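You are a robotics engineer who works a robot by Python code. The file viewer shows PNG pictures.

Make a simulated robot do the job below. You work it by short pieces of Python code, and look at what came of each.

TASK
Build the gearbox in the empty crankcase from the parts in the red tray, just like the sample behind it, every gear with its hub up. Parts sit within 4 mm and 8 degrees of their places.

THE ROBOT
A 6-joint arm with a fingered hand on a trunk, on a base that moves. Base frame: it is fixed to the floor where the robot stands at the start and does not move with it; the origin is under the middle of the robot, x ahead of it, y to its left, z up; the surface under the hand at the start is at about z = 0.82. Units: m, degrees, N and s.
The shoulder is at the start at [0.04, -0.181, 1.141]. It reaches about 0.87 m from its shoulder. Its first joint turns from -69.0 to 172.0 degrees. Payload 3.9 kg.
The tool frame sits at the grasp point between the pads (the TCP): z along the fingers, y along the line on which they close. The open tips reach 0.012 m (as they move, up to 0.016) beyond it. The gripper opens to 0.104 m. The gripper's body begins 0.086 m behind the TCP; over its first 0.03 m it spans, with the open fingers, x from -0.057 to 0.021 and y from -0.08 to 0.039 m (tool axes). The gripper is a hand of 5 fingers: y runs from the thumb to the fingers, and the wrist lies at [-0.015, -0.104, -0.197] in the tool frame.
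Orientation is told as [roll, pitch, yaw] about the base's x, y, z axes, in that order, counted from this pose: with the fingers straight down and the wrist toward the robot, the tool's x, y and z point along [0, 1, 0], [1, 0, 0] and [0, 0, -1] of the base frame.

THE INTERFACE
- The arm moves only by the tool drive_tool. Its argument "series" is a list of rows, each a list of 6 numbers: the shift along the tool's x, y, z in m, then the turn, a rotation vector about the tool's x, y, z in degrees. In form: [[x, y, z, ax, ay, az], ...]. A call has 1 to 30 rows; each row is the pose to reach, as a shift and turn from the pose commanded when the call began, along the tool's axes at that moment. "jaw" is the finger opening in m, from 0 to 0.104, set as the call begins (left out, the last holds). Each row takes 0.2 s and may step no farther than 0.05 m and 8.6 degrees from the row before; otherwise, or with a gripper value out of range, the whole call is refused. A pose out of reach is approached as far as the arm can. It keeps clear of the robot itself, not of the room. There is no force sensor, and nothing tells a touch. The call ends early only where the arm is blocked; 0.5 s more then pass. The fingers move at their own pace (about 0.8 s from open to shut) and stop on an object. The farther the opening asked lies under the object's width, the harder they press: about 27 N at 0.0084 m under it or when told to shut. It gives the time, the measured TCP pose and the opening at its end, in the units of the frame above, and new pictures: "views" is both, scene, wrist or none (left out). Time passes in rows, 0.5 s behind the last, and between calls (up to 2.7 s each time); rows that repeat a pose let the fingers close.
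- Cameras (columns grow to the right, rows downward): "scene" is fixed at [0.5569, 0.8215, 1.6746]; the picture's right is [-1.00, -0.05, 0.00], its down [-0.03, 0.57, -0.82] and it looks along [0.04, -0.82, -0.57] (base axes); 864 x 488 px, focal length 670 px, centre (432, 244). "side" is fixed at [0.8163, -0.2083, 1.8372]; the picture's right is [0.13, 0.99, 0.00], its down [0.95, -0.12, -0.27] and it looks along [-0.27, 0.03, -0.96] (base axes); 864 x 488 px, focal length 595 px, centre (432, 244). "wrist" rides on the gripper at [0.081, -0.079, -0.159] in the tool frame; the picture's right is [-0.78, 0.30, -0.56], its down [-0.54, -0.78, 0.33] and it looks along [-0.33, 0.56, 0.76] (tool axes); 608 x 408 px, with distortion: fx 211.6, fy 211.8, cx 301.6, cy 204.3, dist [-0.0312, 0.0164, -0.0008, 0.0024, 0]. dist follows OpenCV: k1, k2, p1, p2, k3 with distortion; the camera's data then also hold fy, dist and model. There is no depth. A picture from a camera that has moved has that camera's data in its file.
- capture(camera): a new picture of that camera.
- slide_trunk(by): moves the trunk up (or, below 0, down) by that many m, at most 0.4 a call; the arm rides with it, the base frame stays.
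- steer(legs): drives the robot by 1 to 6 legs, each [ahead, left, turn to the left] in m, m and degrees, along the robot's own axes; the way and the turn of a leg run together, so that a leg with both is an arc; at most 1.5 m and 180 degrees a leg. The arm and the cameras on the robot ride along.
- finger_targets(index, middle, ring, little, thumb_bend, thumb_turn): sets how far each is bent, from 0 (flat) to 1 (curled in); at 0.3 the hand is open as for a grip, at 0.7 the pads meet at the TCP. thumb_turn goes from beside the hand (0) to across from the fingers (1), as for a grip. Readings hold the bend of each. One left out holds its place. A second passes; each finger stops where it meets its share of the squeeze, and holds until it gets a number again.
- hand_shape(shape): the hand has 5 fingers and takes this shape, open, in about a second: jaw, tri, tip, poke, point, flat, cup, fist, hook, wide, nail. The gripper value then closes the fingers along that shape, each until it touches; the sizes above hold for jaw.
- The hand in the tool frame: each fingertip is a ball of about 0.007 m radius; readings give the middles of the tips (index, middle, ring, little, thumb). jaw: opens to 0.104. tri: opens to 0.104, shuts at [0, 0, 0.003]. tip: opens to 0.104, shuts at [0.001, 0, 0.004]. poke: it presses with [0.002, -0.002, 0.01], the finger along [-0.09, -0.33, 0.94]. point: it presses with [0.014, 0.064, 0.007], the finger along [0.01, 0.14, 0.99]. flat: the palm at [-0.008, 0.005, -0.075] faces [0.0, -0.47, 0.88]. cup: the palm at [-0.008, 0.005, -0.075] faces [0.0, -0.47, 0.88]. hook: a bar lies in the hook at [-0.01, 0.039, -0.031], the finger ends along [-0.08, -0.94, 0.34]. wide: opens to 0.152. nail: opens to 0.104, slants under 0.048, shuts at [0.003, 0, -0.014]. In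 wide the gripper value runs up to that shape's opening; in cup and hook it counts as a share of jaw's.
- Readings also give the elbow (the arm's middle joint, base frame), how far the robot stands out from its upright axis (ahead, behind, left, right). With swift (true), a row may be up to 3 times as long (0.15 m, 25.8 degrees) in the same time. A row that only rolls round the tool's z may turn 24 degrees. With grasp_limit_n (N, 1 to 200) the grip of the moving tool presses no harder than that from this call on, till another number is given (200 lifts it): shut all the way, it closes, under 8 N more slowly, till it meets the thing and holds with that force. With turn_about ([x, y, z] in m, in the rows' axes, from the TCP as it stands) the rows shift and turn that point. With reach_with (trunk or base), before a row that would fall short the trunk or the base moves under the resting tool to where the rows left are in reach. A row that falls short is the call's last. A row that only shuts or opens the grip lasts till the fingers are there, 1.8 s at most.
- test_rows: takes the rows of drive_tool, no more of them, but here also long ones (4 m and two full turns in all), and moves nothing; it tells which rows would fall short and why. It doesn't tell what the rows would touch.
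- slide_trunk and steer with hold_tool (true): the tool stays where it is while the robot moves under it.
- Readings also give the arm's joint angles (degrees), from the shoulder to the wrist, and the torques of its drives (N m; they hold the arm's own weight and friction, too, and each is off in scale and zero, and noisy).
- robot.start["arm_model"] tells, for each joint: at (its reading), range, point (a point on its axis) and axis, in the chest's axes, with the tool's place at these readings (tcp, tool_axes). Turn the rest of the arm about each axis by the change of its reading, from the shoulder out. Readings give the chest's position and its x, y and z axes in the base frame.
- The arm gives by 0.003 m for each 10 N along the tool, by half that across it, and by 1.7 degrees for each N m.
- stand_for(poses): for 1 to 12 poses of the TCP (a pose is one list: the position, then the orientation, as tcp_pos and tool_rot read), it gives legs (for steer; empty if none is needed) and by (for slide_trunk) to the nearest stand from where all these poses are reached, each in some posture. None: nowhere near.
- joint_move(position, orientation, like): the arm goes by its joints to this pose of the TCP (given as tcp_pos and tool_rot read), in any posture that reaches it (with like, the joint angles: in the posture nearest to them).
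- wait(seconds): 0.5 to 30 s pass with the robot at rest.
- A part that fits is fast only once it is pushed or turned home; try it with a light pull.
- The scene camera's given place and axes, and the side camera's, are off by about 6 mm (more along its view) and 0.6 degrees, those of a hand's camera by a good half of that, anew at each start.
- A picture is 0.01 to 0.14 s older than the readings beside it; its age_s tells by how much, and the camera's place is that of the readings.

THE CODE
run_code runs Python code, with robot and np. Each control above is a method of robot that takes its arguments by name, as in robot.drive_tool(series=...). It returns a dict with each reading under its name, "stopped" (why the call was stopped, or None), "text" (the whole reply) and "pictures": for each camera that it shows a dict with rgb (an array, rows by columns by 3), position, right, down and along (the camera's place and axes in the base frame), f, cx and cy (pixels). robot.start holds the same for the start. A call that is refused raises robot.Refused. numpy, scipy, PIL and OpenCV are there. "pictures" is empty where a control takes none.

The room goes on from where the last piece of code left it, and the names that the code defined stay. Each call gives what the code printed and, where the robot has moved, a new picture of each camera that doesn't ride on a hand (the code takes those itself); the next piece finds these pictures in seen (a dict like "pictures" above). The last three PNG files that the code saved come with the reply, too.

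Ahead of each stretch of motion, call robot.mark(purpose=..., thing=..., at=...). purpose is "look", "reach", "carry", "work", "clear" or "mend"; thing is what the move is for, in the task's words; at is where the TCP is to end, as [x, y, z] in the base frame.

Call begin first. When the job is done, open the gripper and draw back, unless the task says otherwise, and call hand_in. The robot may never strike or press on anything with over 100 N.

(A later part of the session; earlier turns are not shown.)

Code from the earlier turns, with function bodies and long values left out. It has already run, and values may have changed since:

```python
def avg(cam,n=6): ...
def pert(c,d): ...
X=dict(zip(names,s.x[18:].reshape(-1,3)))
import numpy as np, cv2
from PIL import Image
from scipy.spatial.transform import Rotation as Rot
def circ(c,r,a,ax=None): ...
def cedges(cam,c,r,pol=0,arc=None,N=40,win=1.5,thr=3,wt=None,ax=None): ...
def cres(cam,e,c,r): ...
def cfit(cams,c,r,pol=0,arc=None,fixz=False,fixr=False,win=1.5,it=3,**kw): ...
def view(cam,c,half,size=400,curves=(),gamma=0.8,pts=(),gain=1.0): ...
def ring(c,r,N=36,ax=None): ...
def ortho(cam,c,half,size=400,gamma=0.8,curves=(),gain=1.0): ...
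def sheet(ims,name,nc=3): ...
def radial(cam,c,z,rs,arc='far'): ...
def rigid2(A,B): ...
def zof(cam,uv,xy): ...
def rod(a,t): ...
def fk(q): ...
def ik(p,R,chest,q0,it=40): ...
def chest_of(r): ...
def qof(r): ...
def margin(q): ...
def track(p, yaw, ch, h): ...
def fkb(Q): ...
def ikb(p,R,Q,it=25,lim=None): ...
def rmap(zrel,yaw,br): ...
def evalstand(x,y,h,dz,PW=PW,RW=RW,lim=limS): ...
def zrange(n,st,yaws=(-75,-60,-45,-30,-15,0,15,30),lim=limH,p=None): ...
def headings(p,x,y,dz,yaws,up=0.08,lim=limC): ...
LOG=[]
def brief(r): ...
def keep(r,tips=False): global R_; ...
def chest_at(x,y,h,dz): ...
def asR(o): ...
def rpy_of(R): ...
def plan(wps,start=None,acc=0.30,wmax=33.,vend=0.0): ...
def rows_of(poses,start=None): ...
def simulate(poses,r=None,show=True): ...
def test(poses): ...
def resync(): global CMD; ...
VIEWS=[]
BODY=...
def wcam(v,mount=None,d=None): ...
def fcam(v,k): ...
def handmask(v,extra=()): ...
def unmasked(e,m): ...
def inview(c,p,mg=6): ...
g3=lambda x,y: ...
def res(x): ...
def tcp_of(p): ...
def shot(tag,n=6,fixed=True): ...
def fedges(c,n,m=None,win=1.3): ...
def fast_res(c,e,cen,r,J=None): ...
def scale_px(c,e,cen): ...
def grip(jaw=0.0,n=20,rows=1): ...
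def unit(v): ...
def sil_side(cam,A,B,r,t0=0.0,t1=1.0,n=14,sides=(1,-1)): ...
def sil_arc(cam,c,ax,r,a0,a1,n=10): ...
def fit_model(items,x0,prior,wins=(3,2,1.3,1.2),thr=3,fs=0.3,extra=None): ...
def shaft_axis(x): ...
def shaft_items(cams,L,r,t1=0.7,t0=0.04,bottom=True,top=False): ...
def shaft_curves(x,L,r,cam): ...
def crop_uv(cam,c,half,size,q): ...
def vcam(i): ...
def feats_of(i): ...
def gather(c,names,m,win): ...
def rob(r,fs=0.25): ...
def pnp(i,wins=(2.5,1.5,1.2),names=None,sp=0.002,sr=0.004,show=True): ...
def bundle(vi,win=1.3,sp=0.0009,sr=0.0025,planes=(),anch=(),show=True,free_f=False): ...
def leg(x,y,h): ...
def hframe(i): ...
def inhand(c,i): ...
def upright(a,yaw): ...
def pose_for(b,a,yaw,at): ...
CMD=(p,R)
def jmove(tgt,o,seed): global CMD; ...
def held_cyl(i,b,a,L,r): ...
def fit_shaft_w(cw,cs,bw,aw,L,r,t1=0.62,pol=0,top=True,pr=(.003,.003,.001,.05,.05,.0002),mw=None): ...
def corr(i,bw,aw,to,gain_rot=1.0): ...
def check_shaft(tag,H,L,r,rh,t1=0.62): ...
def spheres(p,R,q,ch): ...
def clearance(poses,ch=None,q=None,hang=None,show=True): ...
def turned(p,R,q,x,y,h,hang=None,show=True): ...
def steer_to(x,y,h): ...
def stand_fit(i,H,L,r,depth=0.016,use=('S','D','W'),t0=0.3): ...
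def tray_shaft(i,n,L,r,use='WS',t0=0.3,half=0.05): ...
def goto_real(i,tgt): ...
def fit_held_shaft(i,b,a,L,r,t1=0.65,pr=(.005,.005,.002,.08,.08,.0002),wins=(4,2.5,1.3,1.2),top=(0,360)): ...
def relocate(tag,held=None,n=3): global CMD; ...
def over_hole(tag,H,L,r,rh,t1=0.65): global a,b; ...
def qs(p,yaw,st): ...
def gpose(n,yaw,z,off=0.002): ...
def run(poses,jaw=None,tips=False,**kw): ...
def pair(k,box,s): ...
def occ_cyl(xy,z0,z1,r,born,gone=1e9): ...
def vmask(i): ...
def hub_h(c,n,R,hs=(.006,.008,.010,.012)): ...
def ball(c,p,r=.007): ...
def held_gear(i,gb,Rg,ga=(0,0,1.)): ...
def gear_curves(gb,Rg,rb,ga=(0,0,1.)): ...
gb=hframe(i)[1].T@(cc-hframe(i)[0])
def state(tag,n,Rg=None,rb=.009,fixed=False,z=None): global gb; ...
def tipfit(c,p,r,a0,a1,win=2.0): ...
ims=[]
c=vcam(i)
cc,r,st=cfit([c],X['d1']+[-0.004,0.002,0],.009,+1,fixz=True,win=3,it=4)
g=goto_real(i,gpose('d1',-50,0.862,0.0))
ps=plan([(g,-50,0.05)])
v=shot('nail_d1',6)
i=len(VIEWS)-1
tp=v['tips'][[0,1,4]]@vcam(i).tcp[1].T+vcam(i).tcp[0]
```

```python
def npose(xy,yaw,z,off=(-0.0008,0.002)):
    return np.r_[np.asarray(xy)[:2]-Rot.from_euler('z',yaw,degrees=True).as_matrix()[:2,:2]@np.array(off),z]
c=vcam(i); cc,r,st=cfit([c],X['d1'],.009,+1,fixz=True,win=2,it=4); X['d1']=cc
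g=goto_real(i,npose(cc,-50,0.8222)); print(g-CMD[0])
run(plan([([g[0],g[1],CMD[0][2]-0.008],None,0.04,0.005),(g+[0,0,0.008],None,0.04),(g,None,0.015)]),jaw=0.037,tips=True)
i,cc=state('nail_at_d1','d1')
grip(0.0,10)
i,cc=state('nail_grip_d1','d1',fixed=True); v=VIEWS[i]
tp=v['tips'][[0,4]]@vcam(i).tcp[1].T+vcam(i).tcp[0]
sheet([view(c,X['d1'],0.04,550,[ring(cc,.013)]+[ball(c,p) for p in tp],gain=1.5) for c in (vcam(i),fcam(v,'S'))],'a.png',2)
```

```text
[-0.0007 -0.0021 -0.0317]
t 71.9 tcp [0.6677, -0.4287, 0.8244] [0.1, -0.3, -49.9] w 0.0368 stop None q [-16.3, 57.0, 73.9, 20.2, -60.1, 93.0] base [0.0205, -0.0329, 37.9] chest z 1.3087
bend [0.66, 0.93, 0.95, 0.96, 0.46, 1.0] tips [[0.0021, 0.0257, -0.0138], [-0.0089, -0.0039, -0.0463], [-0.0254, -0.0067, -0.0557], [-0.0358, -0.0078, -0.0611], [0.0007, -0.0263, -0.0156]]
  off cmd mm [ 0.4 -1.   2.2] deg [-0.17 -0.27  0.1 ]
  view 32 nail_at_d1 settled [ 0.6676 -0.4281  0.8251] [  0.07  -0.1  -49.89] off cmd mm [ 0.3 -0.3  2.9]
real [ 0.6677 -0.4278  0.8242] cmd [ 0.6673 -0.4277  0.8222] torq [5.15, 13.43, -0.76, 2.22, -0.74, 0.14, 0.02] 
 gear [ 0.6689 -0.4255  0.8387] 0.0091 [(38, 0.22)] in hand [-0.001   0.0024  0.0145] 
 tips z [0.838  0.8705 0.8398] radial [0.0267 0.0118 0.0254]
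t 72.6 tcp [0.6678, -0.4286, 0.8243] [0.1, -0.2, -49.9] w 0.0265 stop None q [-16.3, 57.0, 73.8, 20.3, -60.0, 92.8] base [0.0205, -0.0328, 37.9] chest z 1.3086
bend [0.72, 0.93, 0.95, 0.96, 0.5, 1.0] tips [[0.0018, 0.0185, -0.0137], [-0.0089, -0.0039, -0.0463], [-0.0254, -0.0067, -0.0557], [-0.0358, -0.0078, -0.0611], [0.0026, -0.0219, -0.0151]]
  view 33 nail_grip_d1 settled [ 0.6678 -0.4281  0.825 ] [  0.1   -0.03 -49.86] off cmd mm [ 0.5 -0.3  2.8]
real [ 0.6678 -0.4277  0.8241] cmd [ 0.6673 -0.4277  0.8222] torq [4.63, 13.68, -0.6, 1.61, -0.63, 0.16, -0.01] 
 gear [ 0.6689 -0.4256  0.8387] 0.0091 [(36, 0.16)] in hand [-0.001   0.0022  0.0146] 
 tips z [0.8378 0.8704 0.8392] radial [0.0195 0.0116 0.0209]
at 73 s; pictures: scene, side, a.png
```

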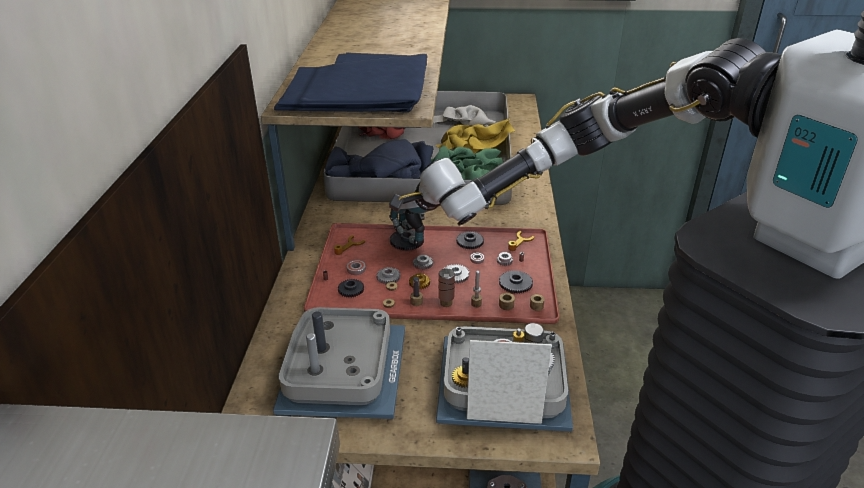

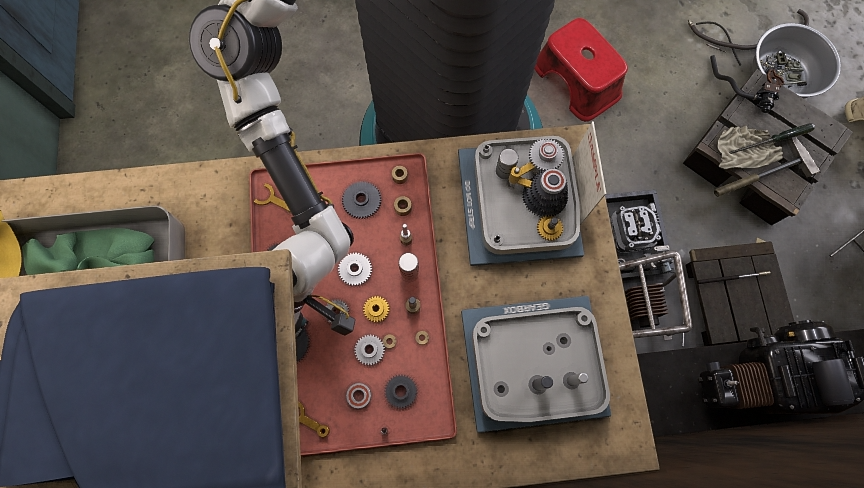

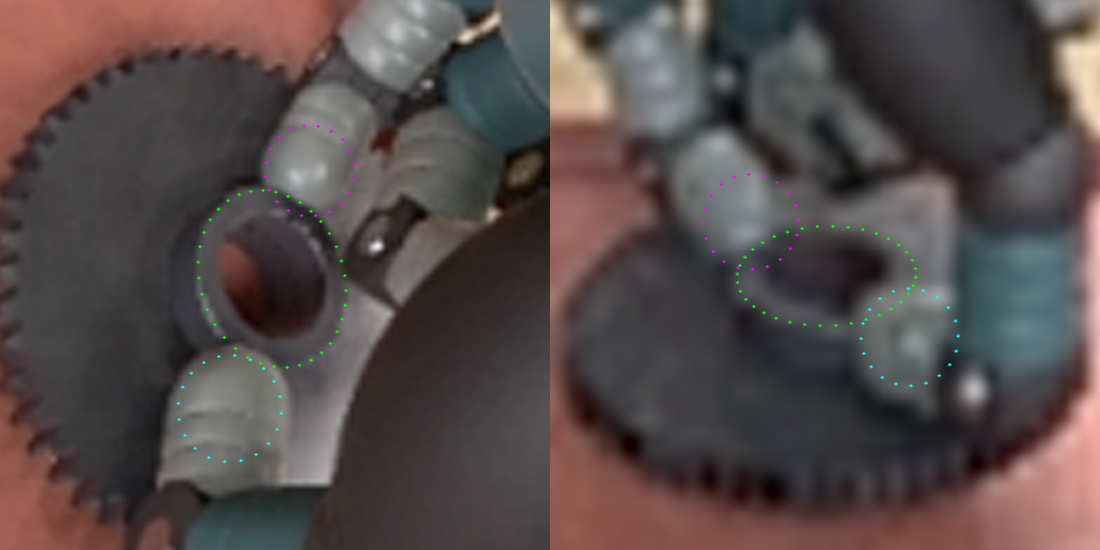

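```python
gb0=gb.copy()
run(plan([(CMD[0]+[0,0,0.008],None,0.015)]),tips=True); print(R_['joint torques'])
v=shot('nail_lift_d1',6); i=len(VIEWS)-1
v['held']=held_gear(i,gb,.039); pnp(i,show=False); print('real',vcam(i).tcp[0],'cmd',CMD[0])
sheet([view(inhand(c,i),gb,0.055,550,gear_curves(gb,.039,.009),gain=1.6) for c in (vcam(i),fcam(v,'S'))],'a.png',2)
```

```text
t 73.7 tcp [0.6662, -0.4284, 0.8301] [0.1, -0.1, -49.9] w 0.0198 stop None q [-18.1, 58.7, 75.6, 21.7, -60.4, 94.3] base [0.0205, -0.0328, 37.9] chest z 1.3074
bend [0.72, 0.98, 0.99, 1.0, 0.5, 1.0] tips [[0.0033, 0.0168, -0.0123], [-0.0083, -0.0043, -0.0545], [-0.0258, -0.0068, -0.0623], [-0.036, -0.0083, -0.0675], [0.0033, -0.0201, -0.0138]]
  off cmd mm [-1.1 -0.7 -0.1] deg [-0.01 -0.14  0.1 ]
[5.78, 17.15, -0.6, 2.11, -1.39, 0.03, 0.04]
  view 34 nail_lift_d1 settled [ 0.6675 -0.4293  0.8294] [  0.15   0.07 -49.97] off cmd mm [ 0.2 -1.6 -0.8]
real [ 0.667  -0.428   0.8292] cmd [ 0.6673 -0.4277  0.8302]
at 74 s; pictures: scene, side, a.png
```

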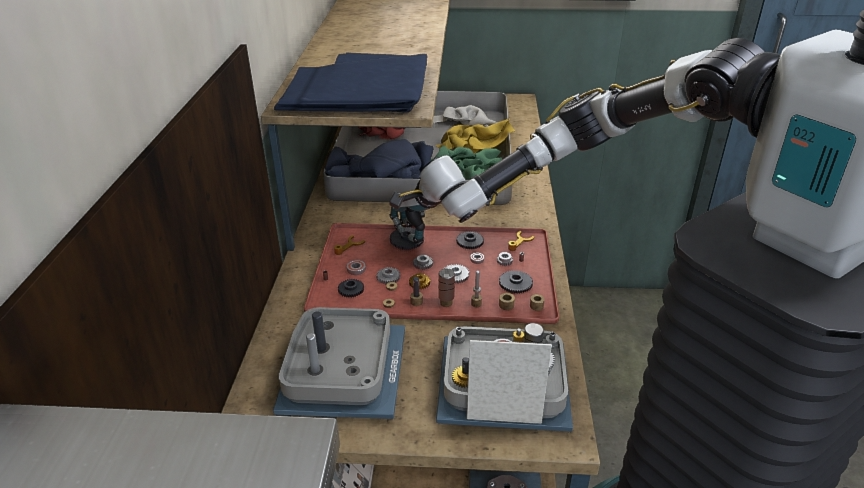

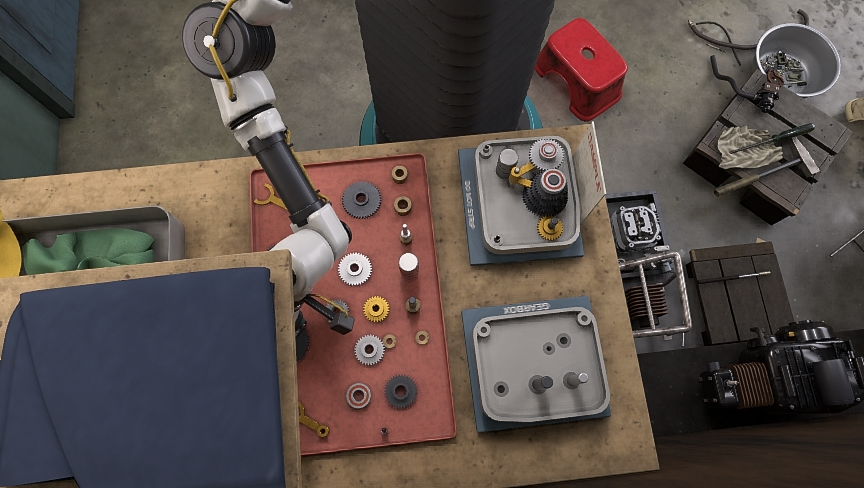

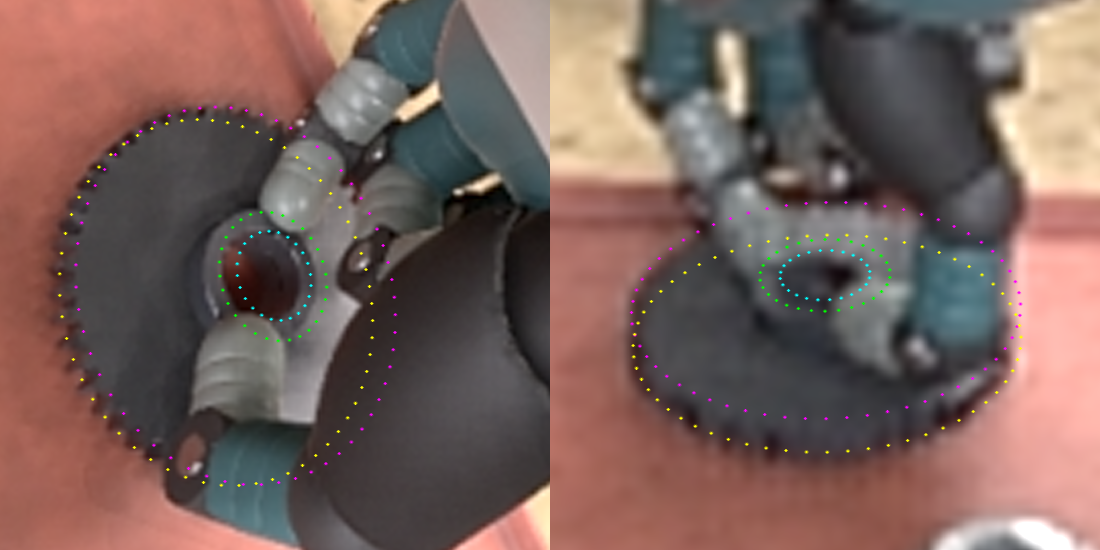

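```python
for j in (33,34):
    c=vcam(j); m=handmask(VIEWS[j]); tp=VIEWS[j]['tips'][[0,4]]@c.tcp[1].T+c.tcp[0]
    print(j,'tips',tp.round(4).tolist())
ims=[]
for j in (31,33,34):
    ims.append(view(fcam(VIEWS[j],'S'),X['d1']-[0,0,.008],0.05,500,[ring(X['d1']-[0,0,.016],.039,60),ring(X['d1']-[0,0,.008],.039,60),ring(X['d1'],.013)],gain=1.6))
for j in (31,33,34):
    ims.append(view(vcam(j),X['d1']-[0,0,.008],0.05,500,[ring(X['d1']-[0,0,.016],.039,60),ring(X['d1']-[0,0,.008],.039,60),ring(X['d1'],.013)],gain=1.6))
sheet(ims,'a.png')
```

```text
33 tips [[0.6811, -0.4407, 0.8378], [0.6557, -0.4093, 0.8392]]
34 tips [[0.6803, -0.4388, 0.8415], [0.6566, -0.4106, 0.843]]
at 74 s; pictures: a.png
```

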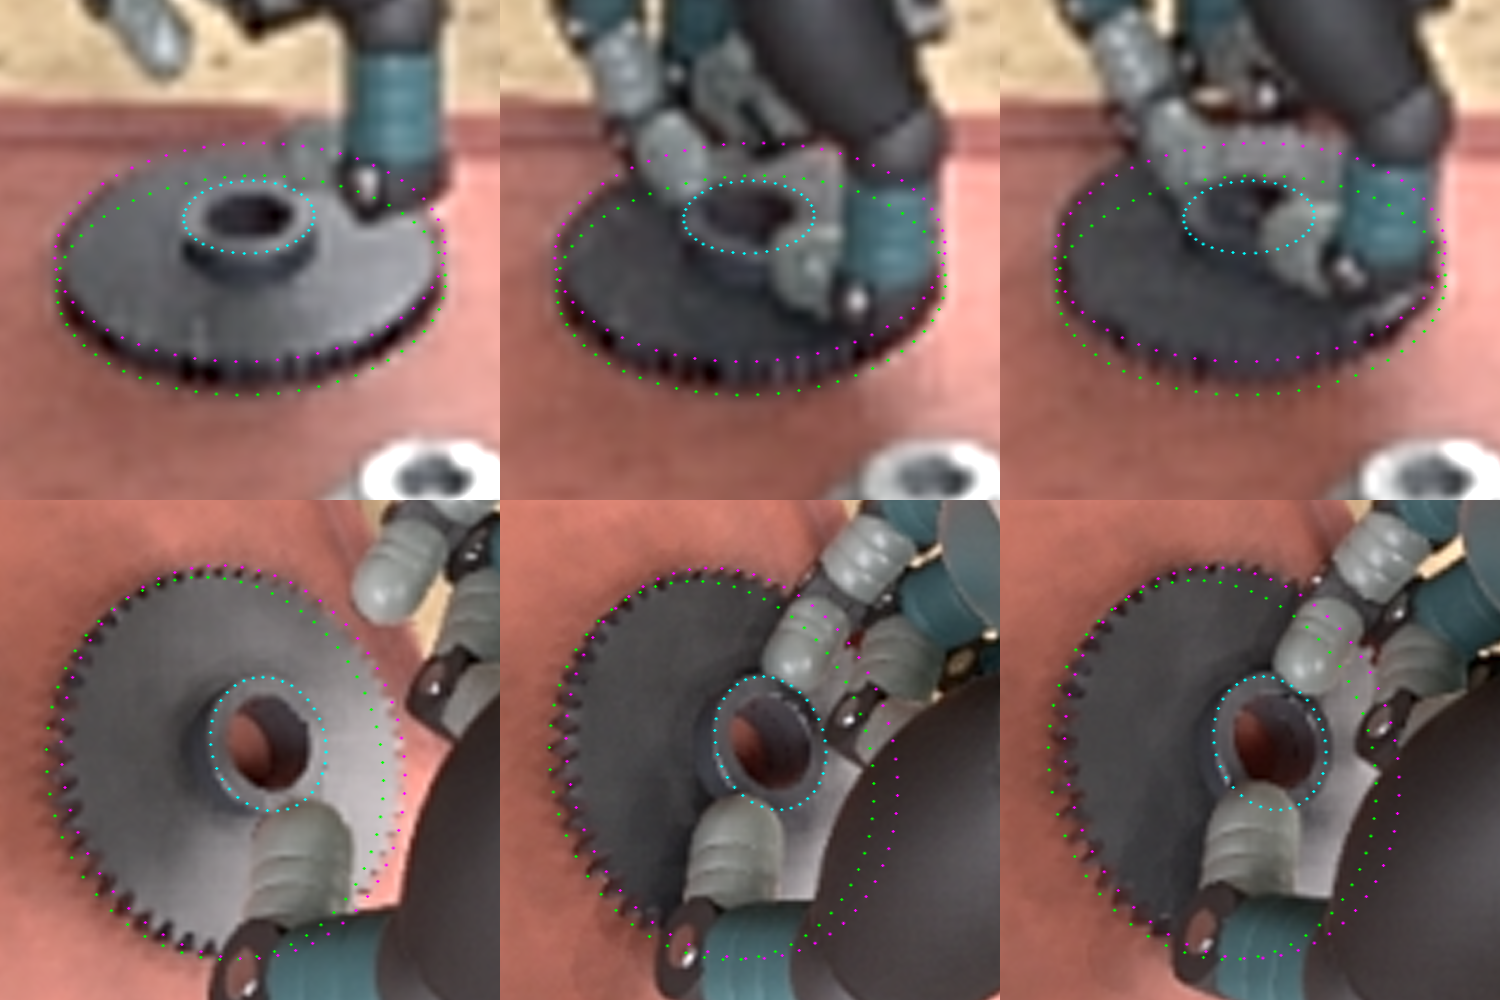

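```python
fit3=r'''
def blur(c,s):
    c=c.copy(); c.img=cv2.GaussianBlur(c.img,(0,0),s); return c
def fingermask(i,c=None,grow=1.0):
    """hand mask from capsules, for any camera; coordinates of the world"""
    v=VIEWS[i]; pt,Rt=vcam(i).tcp; c=vcam(i) if c is None else c; m=np.zeros(c.img.shape[:2],np.uint8)
    if c.f<300: cv2.fillPoly(m,[BODY],1)
    def cap(A,B,r):
        for t in np.linspace(0,1,8):
            P=Rt@(np.array(A)*(1-t)+np.array(B)*t)+pt; uv=c.proj(P); cv2.circle(m,tuple(int(round((q-0.5)*8)) for q in uv),int(8*r*grow*c.f/((P-c.pos)@c.R[2])),1,-1,8,3)
    T=v['tips']
    for k,xb in ((0,0.012),(1,-0.011),(2,-0.029),(3,-0.045)):
        t=T[k]; kn=[xb,0.028,-0.083]
        if t[2]<-0.035: pip=[xb,0.03,-0.04]; cap(kn,pip,.011); cap(pip,[t[0],0.005,-0.038],.010); cap([t[0],0.005,-0.038],t,.009)
        else:
            pip=[(xb+t[0])/2,0.030+0.5*t[1]+(0.005 if t[2]<-0.008 else 0),-0.036 if t[2]>-0.008 else -0.040]; cap(kn,pip,.011); cap(pip,t,.0088)
            if t[2]<-0.008: cap(pip,t+[0,0.014,-0.007],.009)
    t=T[4]; ip=t+([0,-0.017,-0.008] if t[2]<-0.008 else [0,-0.012-0.25*t[1],-0.017])
    cap(t,ip,.0098); mc=[0.002,(ip[1]-0.045)/2,-0.052]; cap(ip,mc,.0115); cap(mc,[0,-0.04,-0.10],.017); cap([-0.015,0.02,-0.09],[-0.015,-0.05,-0.14],.04)
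    return m
def gear_pose(x): return np.array(x[:3]),unit([x[3],x[4],1.0])
def fit_gear(i,c0,Rp,rb,a0=(0,0,1.),pr=(.003,.003,.003,.12,.12),wins=(3,2,1.5,1.3),use='WS',show='a.png',rh=.013,hd=.008,ht=.016,polb=+1):
    """c0: middle of the hub's top (world). returns its place and axis in the world"""
    v=VIEWS[i]; it=[]; cams=[]
    for k in use:
        c=vcam(i) if k=='W' else fcam(v,k); m=fingermask(i,c); cams.append((c,m)); cb=blur(c,1.7) if k=='W' else blur(c,0.7); sg=1 if k=='W' else 1.4
        it.append((c,m,lambda x,c:sil_arc(c,*gear_pose(x),rb+x[6],-175,175,30),polb,None,0.25*sg))
        it.append((cb,m,lambda x,c:sil_arc(c,gear_pose(x)[0]-hd*gear_pose(x)[1],gear_pose(x)[1],Rp+x[5],95,265,30),0,None,0.7*sg))
        it.append((cb,m,lambda x,c:sil_arc(c,gear_pose(x)[0]-ht*gear_pose(x)[1],gear_pose(x)[1],Rp+x[5],-85,85,30),0,None,0.7*sg))
        if rh: it.append((c,m,lambda x,c:sil_arc(c,*gear_pose(x),rh,-80,80,12),0,None,0.5*sg))
    x,sd,st,E=fit_model(it,[*c0,a0[0]/a0[2],a0[1]/a0[2],0,0],list(pr)+[.0008,.00015],wins=wins,thr=1.5)
    c,a=gear_pose(x); print('  gear',np.round(c,4),'tilt',np.round(np.degrees(x[3:5]),2),'dR',np.round(x[5:]*1000,2),'sd',np.round(sd[:3]*1000,2),np.round(np.degrees(sd[3:5]),2),st)
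    if show:
        n=len(it)//len(cams); sheet([view(cm,c-.006*a,Rp*1.3+.004,480,[ring(c,rh or Rp,30,a),ring(c-hd*a,Rp,60,a),ring(c,rb,24,a),ring(c-ht*a,Rp,60,a)],gain=1.5,pts=np.vstack(E[n*j:n*j+n])) for j,(cm,m) in enumerate(cams)],show,len(cams))
    return c,a
'''
open('fit3.py','w').write(fit3); exec(fit3)
c33,a33=fit_gear(33,X['d1'],.038,.0091,show='b.png')
c34,a34=fit_gear(34,X['d1']+[0,0,.002],.038,.0091)
```

```text
gear [ 0.669  -0.4241  0.8405] tilt [ 0.81 -0.22] dR [ 0.44 -0.16] sd [0.07 0.39 0.51] [0.75 0.71] [(25, 0.37), (8, 0.76), (19, 0.58), (7, 0.4), (15, 0.36), (12, 0.42), (30, 0.27), (6, 0.65)]
  gear [ 0.6689 -0.4228  0.8439] tilt [-1.21  1.69] dR [0.18 0.01] sd [0.08 0.38 0.5 ] [0.83 0.7 ] [(22, 0.29), (7, 0.62), (19, 0.51), (7, 0.29), (13, 0.24), (14, 0.35), (30, 0.3), (5, 0.81)]
at 74 s; pictures: b.png, a.png
```

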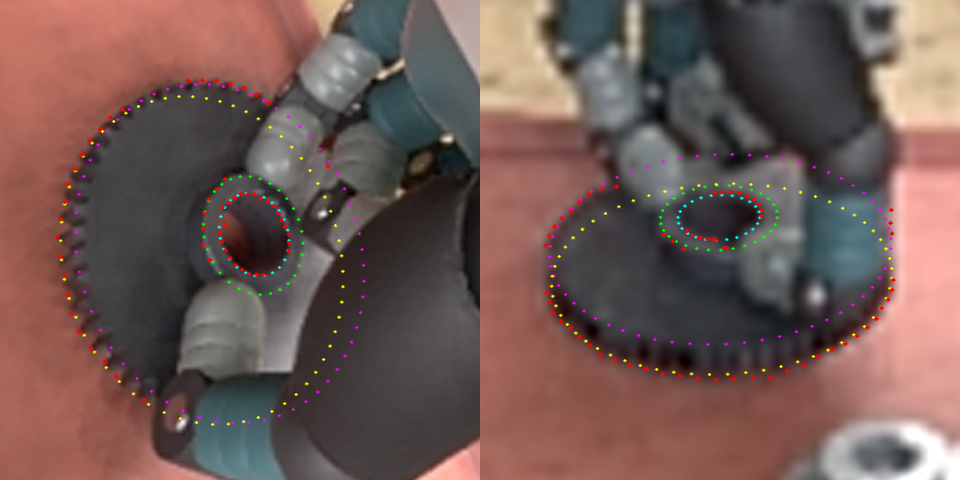

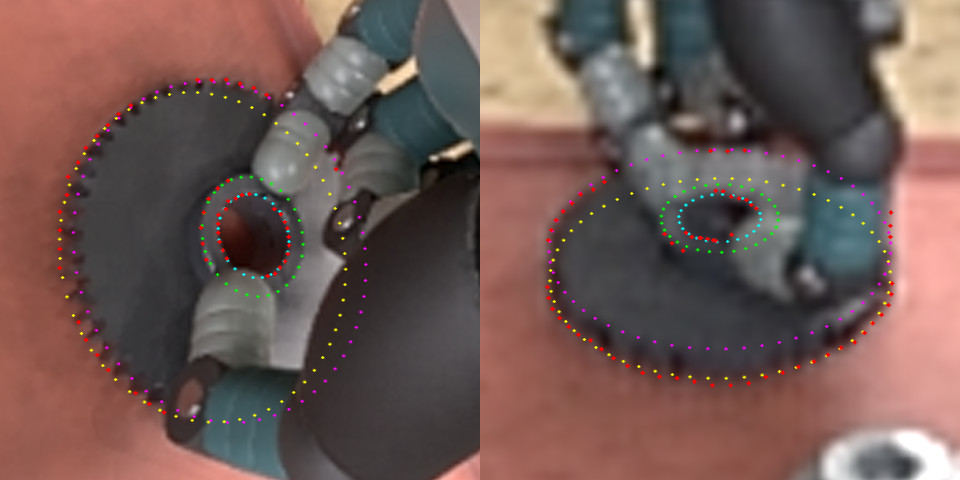

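```python
robot.mark(purpose='carry',thing='largest dark gear',at=[0.7907,-0.0258,0.90])
run(plan([(CMD[0]+[0,0,0.010],None,0.012)]),tips=True); print(R_['joint torques'])
v=shot('nail_lift2_d1',6); i=len(VIEWS)-1
v['held']=held_gear(i,gb,.039); pnp(i,show=False); print('real',vcam(i).tcp[0],'cmd',CMD[0])
sheet([view(inhand(vcam(j),j),gb0,0.045,500,gear_curves(gb0,.039,.009),gain=1.6) for j in (33,34,i)]+[view(inhand(fcam(VIEWS[j],'S'),j),gb0,0.05,500,gear_curves(gb0,.039,.009),gain=1.6) for j in (33,34,i)],'a.png',3)
```

```text
t 75.4 tcp [0.6682, -0.4276, 0.8417] [0.0, -0.1, -49.9] w 0.0191 stop None q [-20.4, 61.3, 77.8, 23.8, -60.9, 96.1] base [0.0205, -0.0328, 37.9] chest z 1.3074
bend [0.72, 1.0, 1.0, 1.0, 0.5, 1.0] tips [[0.0022, 0.0157, -0.0128], [-0.0088, -0.0025, -0.0579], [-0.0247, -0.005, -0.0654], [-0.0363, -0.0055, -0.0695], [0.0033, -0.0201, -0.0138]]
  off cmd mm [0.9 0.1 1.5] deg [-0.08 -0.06  0.1 ]
[6.31, 16.67, -0.62, 1.46, -1.54, 0.02, 0.06]
  view 35 nail_lift2_d1 settled [ 0.6683 -0.4285  0.841 ] [  0.1    0.01 -49.9 ] off cmd mm [ 1.  -0.7  0.8]
real [ 0.6681 -0.4276  0.8401] cmd [ 0.6673 -0.4277  0.8402]
at 75 s; pictures: scene, side, a.png
```

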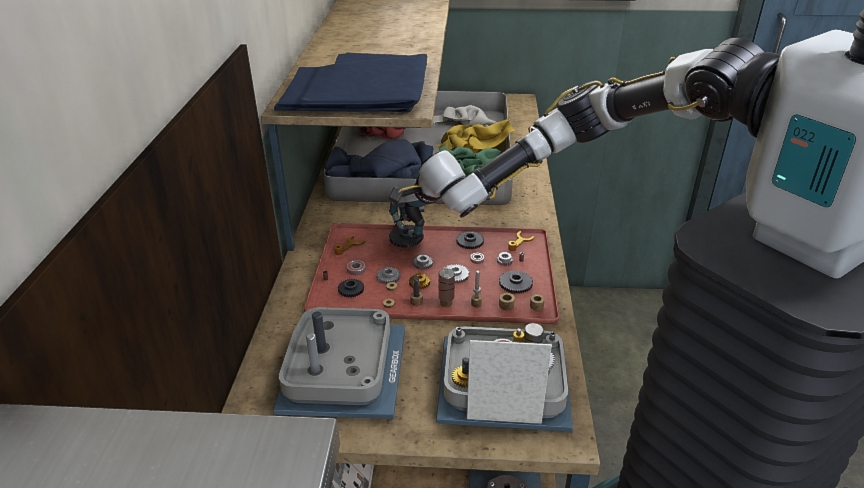

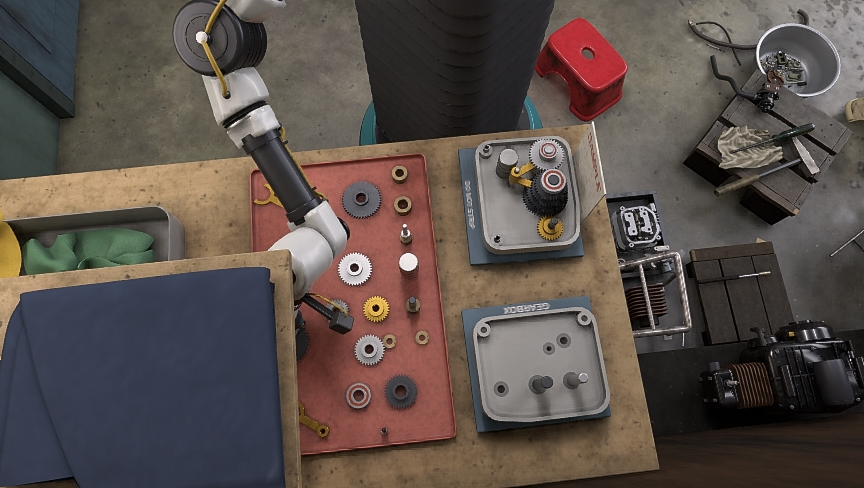

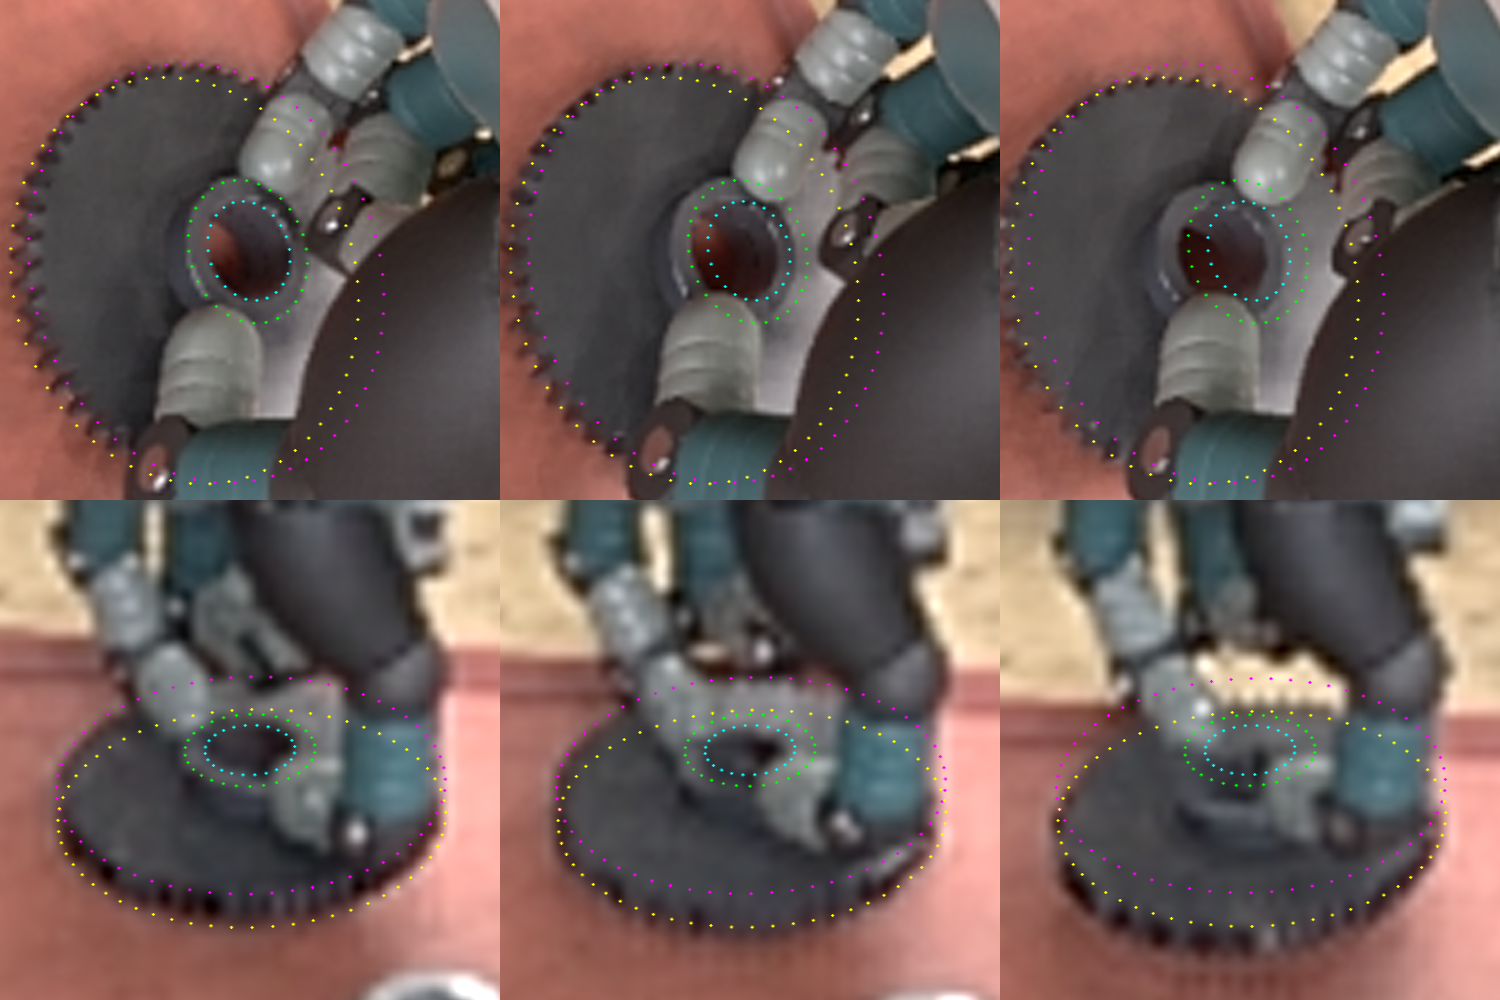

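```python
robot.mark(purpose='mend',thing='largest dark gear',at=[0.668,-0.4276,0.835])
run(plan([(CMD[0]+[0,0,-0.005],None,0.005)]),jaw=0.0,grasp_limit_n=30,tips=True); print(R_['joint torques'])
v=shot('nail_hold_d1',6); i=len(VIEWS)-1
v['held']=held_gear(i,gb,.039); pnp(i,show=False); print('real',vcam(i).tcp[0],'cmd',CMD[0])
sheet([view(inhand(vcam(j),j),gb0,0.045,500,gear_curves(gb0,.039,.009),gain=1.6) for j in (35,i)]+[view(inhand(fcam(VIEWS[j],'S'),j),gb0,0.05,500,gear_curves(gb0,.039,.009),gain=1.6) for j in (35,i)],'a.png',2)
```

```text
t 76.8 tcp [0.6691, -0.4277, 0.8357] [0.0, -0.1, -49.9] w 0.0168 stop None q [-18.6, 59.5, 76.3, 22.5, -60.8, 94.6] base [0.0205, -0.0328, 37.9] chest z 1.3074
bend [0.72, 1.0, 1.0, 1.0, 0.5, 1.0] tips [[0.0022, 0.0157, -0.0128], [-0.0088, -0.0025, -0.0579], [-0.0256, -0.0037, -0.0657], [-0.0367, -0.0064, -0.0703], [0.0031, -0.0187, -0.0125]]
  off cmd mm [1.8 0.  0.5] deg [-0.08 -0.06  0.1 ]
[6.1, 16.92, -0.68, 1.73, -1.57, -0.03, 0.05]
  view 36 nail_hold_d1 settled [ 0.6693 -0.4288  0.8342] [  0.05  -0.08 -49.86] off cmd mm [ 2. -1. -1.]
real [ 0.6686 -0.4273  0.834 ] cmd [ 0.6673 -0.4277  0.8352]
at 77 s; pictures: scene, side, a.png
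```

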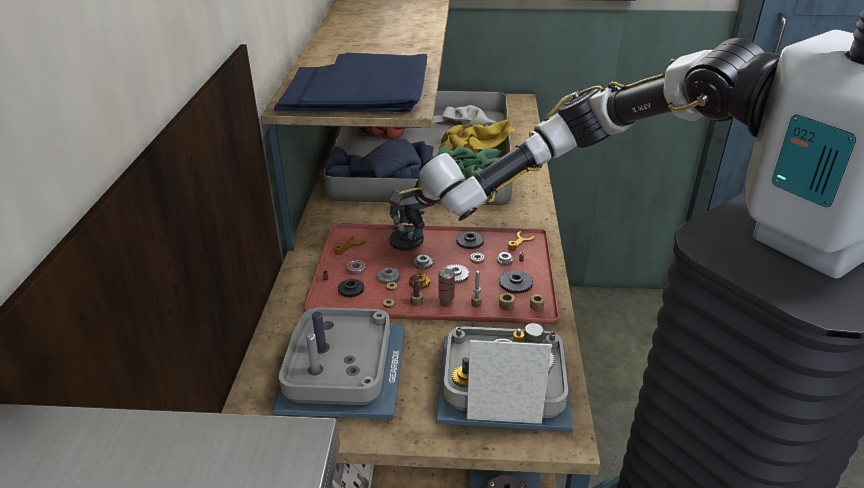

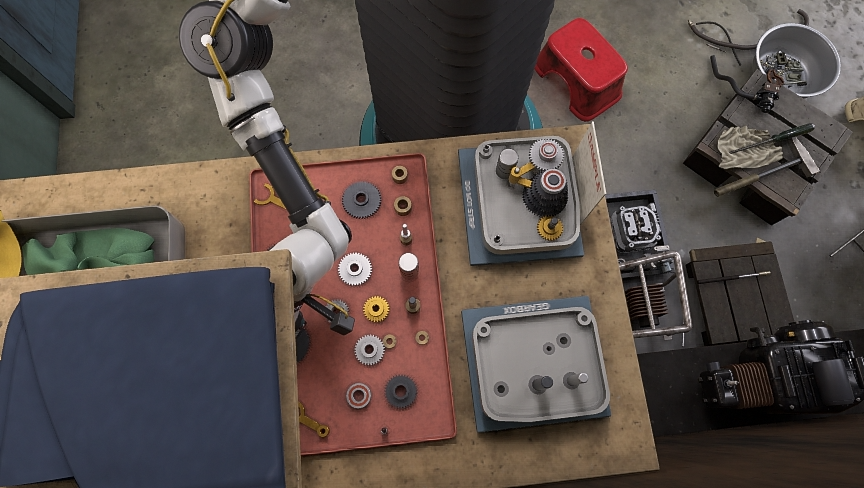

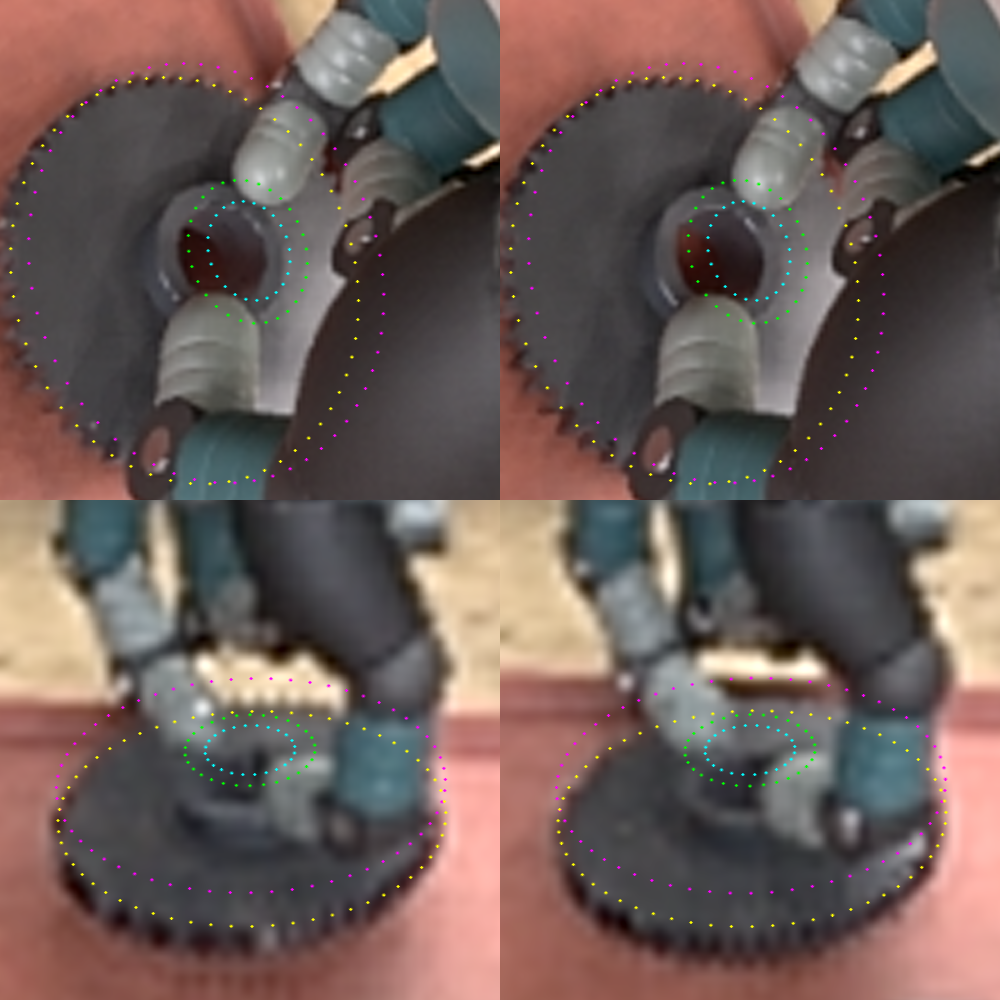

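```python
import inspect,os
print(R_['text'])
print(CMD[0],rpy_of(CMD[1]))
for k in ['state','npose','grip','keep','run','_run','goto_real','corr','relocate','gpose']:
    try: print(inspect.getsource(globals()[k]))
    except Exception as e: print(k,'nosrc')
v=VIEWS[-1]; print(len(VIEWS),v['tag'])
Image.fromarray(np.clip(v['W']['fl'],0,255).astype(np.uint8)).resize((1216,816),Image.LANCZOS).save('a.png')
```

```text
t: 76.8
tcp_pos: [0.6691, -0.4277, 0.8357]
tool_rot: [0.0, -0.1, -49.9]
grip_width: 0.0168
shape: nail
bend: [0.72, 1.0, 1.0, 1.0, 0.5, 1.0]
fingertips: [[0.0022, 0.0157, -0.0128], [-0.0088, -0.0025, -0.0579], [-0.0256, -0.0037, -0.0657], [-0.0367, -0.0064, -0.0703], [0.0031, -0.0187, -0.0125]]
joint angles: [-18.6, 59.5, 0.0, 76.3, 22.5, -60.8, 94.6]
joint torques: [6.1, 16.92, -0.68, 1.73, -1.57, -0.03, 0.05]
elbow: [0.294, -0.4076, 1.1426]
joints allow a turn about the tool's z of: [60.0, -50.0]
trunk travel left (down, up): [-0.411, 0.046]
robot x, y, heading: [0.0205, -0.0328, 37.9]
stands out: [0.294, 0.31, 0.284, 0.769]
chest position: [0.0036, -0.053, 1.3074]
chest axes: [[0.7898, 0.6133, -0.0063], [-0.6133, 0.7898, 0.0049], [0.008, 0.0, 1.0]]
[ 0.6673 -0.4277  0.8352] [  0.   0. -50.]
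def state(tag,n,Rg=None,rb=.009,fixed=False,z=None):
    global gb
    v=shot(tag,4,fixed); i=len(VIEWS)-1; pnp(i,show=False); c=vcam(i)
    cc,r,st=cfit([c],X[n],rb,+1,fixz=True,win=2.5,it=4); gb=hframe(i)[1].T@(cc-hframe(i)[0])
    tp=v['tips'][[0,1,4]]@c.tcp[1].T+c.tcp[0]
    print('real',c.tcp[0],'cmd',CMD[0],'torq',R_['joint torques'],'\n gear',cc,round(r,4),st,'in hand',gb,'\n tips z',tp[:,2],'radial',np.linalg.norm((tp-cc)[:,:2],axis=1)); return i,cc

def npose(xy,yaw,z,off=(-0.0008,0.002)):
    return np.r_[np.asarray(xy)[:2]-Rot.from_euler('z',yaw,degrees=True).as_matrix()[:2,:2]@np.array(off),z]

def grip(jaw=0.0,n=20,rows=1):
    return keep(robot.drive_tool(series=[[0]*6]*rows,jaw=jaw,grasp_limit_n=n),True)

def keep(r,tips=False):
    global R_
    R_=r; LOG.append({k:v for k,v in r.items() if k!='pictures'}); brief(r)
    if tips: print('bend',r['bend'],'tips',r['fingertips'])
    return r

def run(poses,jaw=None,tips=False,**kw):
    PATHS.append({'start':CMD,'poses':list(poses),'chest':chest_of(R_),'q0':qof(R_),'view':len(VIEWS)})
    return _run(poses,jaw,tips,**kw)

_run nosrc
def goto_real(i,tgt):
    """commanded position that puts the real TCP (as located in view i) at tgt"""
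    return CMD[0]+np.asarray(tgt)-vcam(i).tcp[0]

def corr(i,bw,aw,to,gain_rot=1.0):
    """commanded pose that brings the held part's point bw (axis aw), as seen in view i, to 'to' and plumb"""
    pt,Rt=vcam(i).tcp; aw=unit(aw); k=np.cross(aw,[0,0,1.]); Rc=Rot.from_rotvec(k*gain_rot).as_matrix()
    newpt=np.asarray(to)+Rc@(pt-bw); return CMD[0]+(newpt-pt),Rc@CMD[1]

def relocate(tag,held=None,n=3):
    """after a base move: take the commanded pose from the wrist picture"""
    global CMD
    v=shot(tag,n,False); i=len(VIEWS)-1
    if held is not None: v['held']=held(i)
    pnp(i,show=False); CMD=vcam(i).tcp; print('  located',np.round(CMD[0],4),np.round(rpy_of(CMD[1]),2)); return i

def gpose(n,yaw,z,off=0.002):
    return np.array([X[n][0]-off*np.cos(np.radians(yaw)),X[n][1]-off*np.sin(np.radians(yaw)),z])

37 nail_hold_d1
at 77 s; pictures: a.png
```

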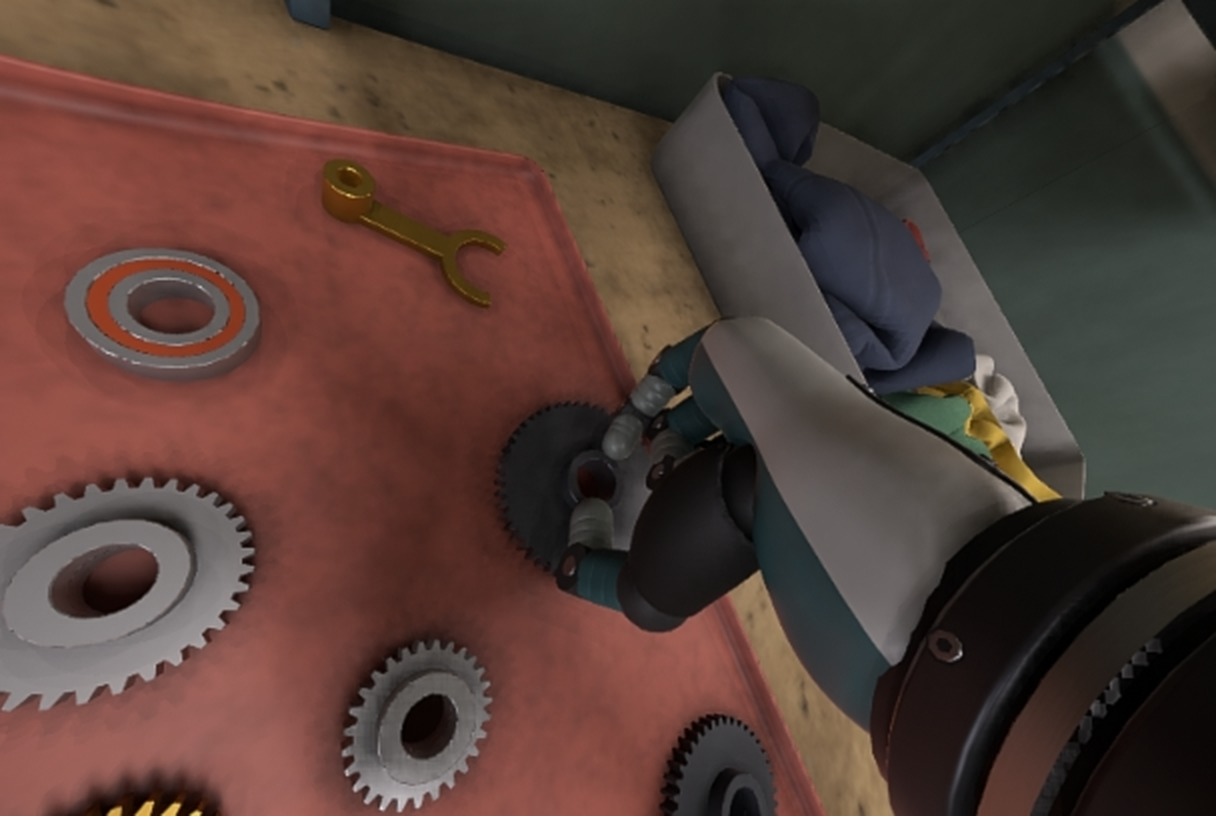

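```python
for l in LOG[-8:]: print(l['t'],l['tcp_pos'],l['grip_width'],l['fingertips'][0],l['fingertips'][4],l['joint torques'])
A0=avg('wrist',8)
keep(robot.wait(seconds=5),True)
A1=avg('wrist',8)
print(R_['joint torques'])
def cr(a,box=(240,180,340,300),s=6):
    im=np.clip(a['fl'],0,255)[box[1]:box[3],box[0]:box[2]]; im=255*(im/255)**0.6
    return cv2.resize(im.astype(np.float32),None,fx=s,fy=s,interpolation=cv2.INTER_CUBIC)
d=np.clip(128+5*(cr(A1)-cr(A0)),0,255)
Image.fromarray(np.clip(np.hstack([cr(A0),cr(A1),d]),0,255).astype(np.uint8)).save('a.png')
```

```text
67.6 [0.6677, -0.4259, 0.8649] 0.0598 [0.0084, 0.0377, 0.0039] [-0.0009, -0.0383, 0.0034] [5.52, 15.2, -0.62, 0.31, -1.25, -0.14, 0.01]
68.5 [0.6676, -0.4261, 0.8648] 0.0908 [-0.0001, 0.0589, 0.0015] [-0.0007, -0.0584, 0.0006] [5.01, 15.66, -0.52, 0.4, -1.16, -0.06, 0.01]
70.1 [0.6684, -0.4248, 0.8549] 0.0395 [0.0024, 0.0247, -0.015] [0.0007, -0.0263, -0.0156] [5.18, 15.37, -0.57, 0.93, -1.25, 0.01, 0.09]
71.9 [0.6677, -0.4287, 0.8244] 0.0368 [0.0021, 0.0257, -0.0138] [0.0007, -0.0263, -0.0156] [5.15, 13.43, -0.76, 2.22, -0.74, 0.14, 0.02]
72.6 [0.6678, -0.4286, 0.8243] 0.0265 [0.0018, 0.0185, -0.0137] [0.0026, -0.0219, -0.0151] [4.63, 13.68, -0.6, 1.61, -0.63, 0.16, -0.01]
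73.7 [0.6662, -0.4284, 0.8301] 0.0198 [0.0033, 0.0168, -0.0123] [0.0033, -0.0201, -0.0138] [5.78, 17.15, -0.6, 2.11, -1.39, 0.03, 0.04]
75.4 [0.6682, -0.4276, 0.8417] 0.0191 [0.0022, 0.0157, -0.0128] [0.0033, -0.0201, -0.0138] [6.31, 16.67, -0.62, 1.46, -1.54, 0.02, 0.06]
76.8 [0.6691, -0.4277, 0.8357] 0.0168 [0.0022, 0.0157, -0.0128] [0.0031, -0.0187, -0.0125] [6.1, 16.92, -0.68, 1.73, -1.57, -0.03, 0.05]
t 81.8 tcp [0.6691, -0.4275, 0.8358] [0.1, -0.1, -49.9] w 0.016 stop None q [-18.6, 59.6, 76.3, 22.5, -60.8, 94.7] base [0.0205, -0.0328, 37.9] chest z 1.3074
bend [0.72, 1.0, 1.0, 1.0, 0.5, 1.0] tips [[0.0025, 0.0166, -0.0126], [-0.0088, -0.0025, -0.0579], [-0.0256, -0.0037, -0.0657], [-0.0367, -0.0064, -0.0703], [0.002, -0.019, -0.0131]]
[5.78, 16.94, -0.53, 1.92, -1.51, -0.01, 0.08]
at 82 s; pictures: scene, side, a.png
```

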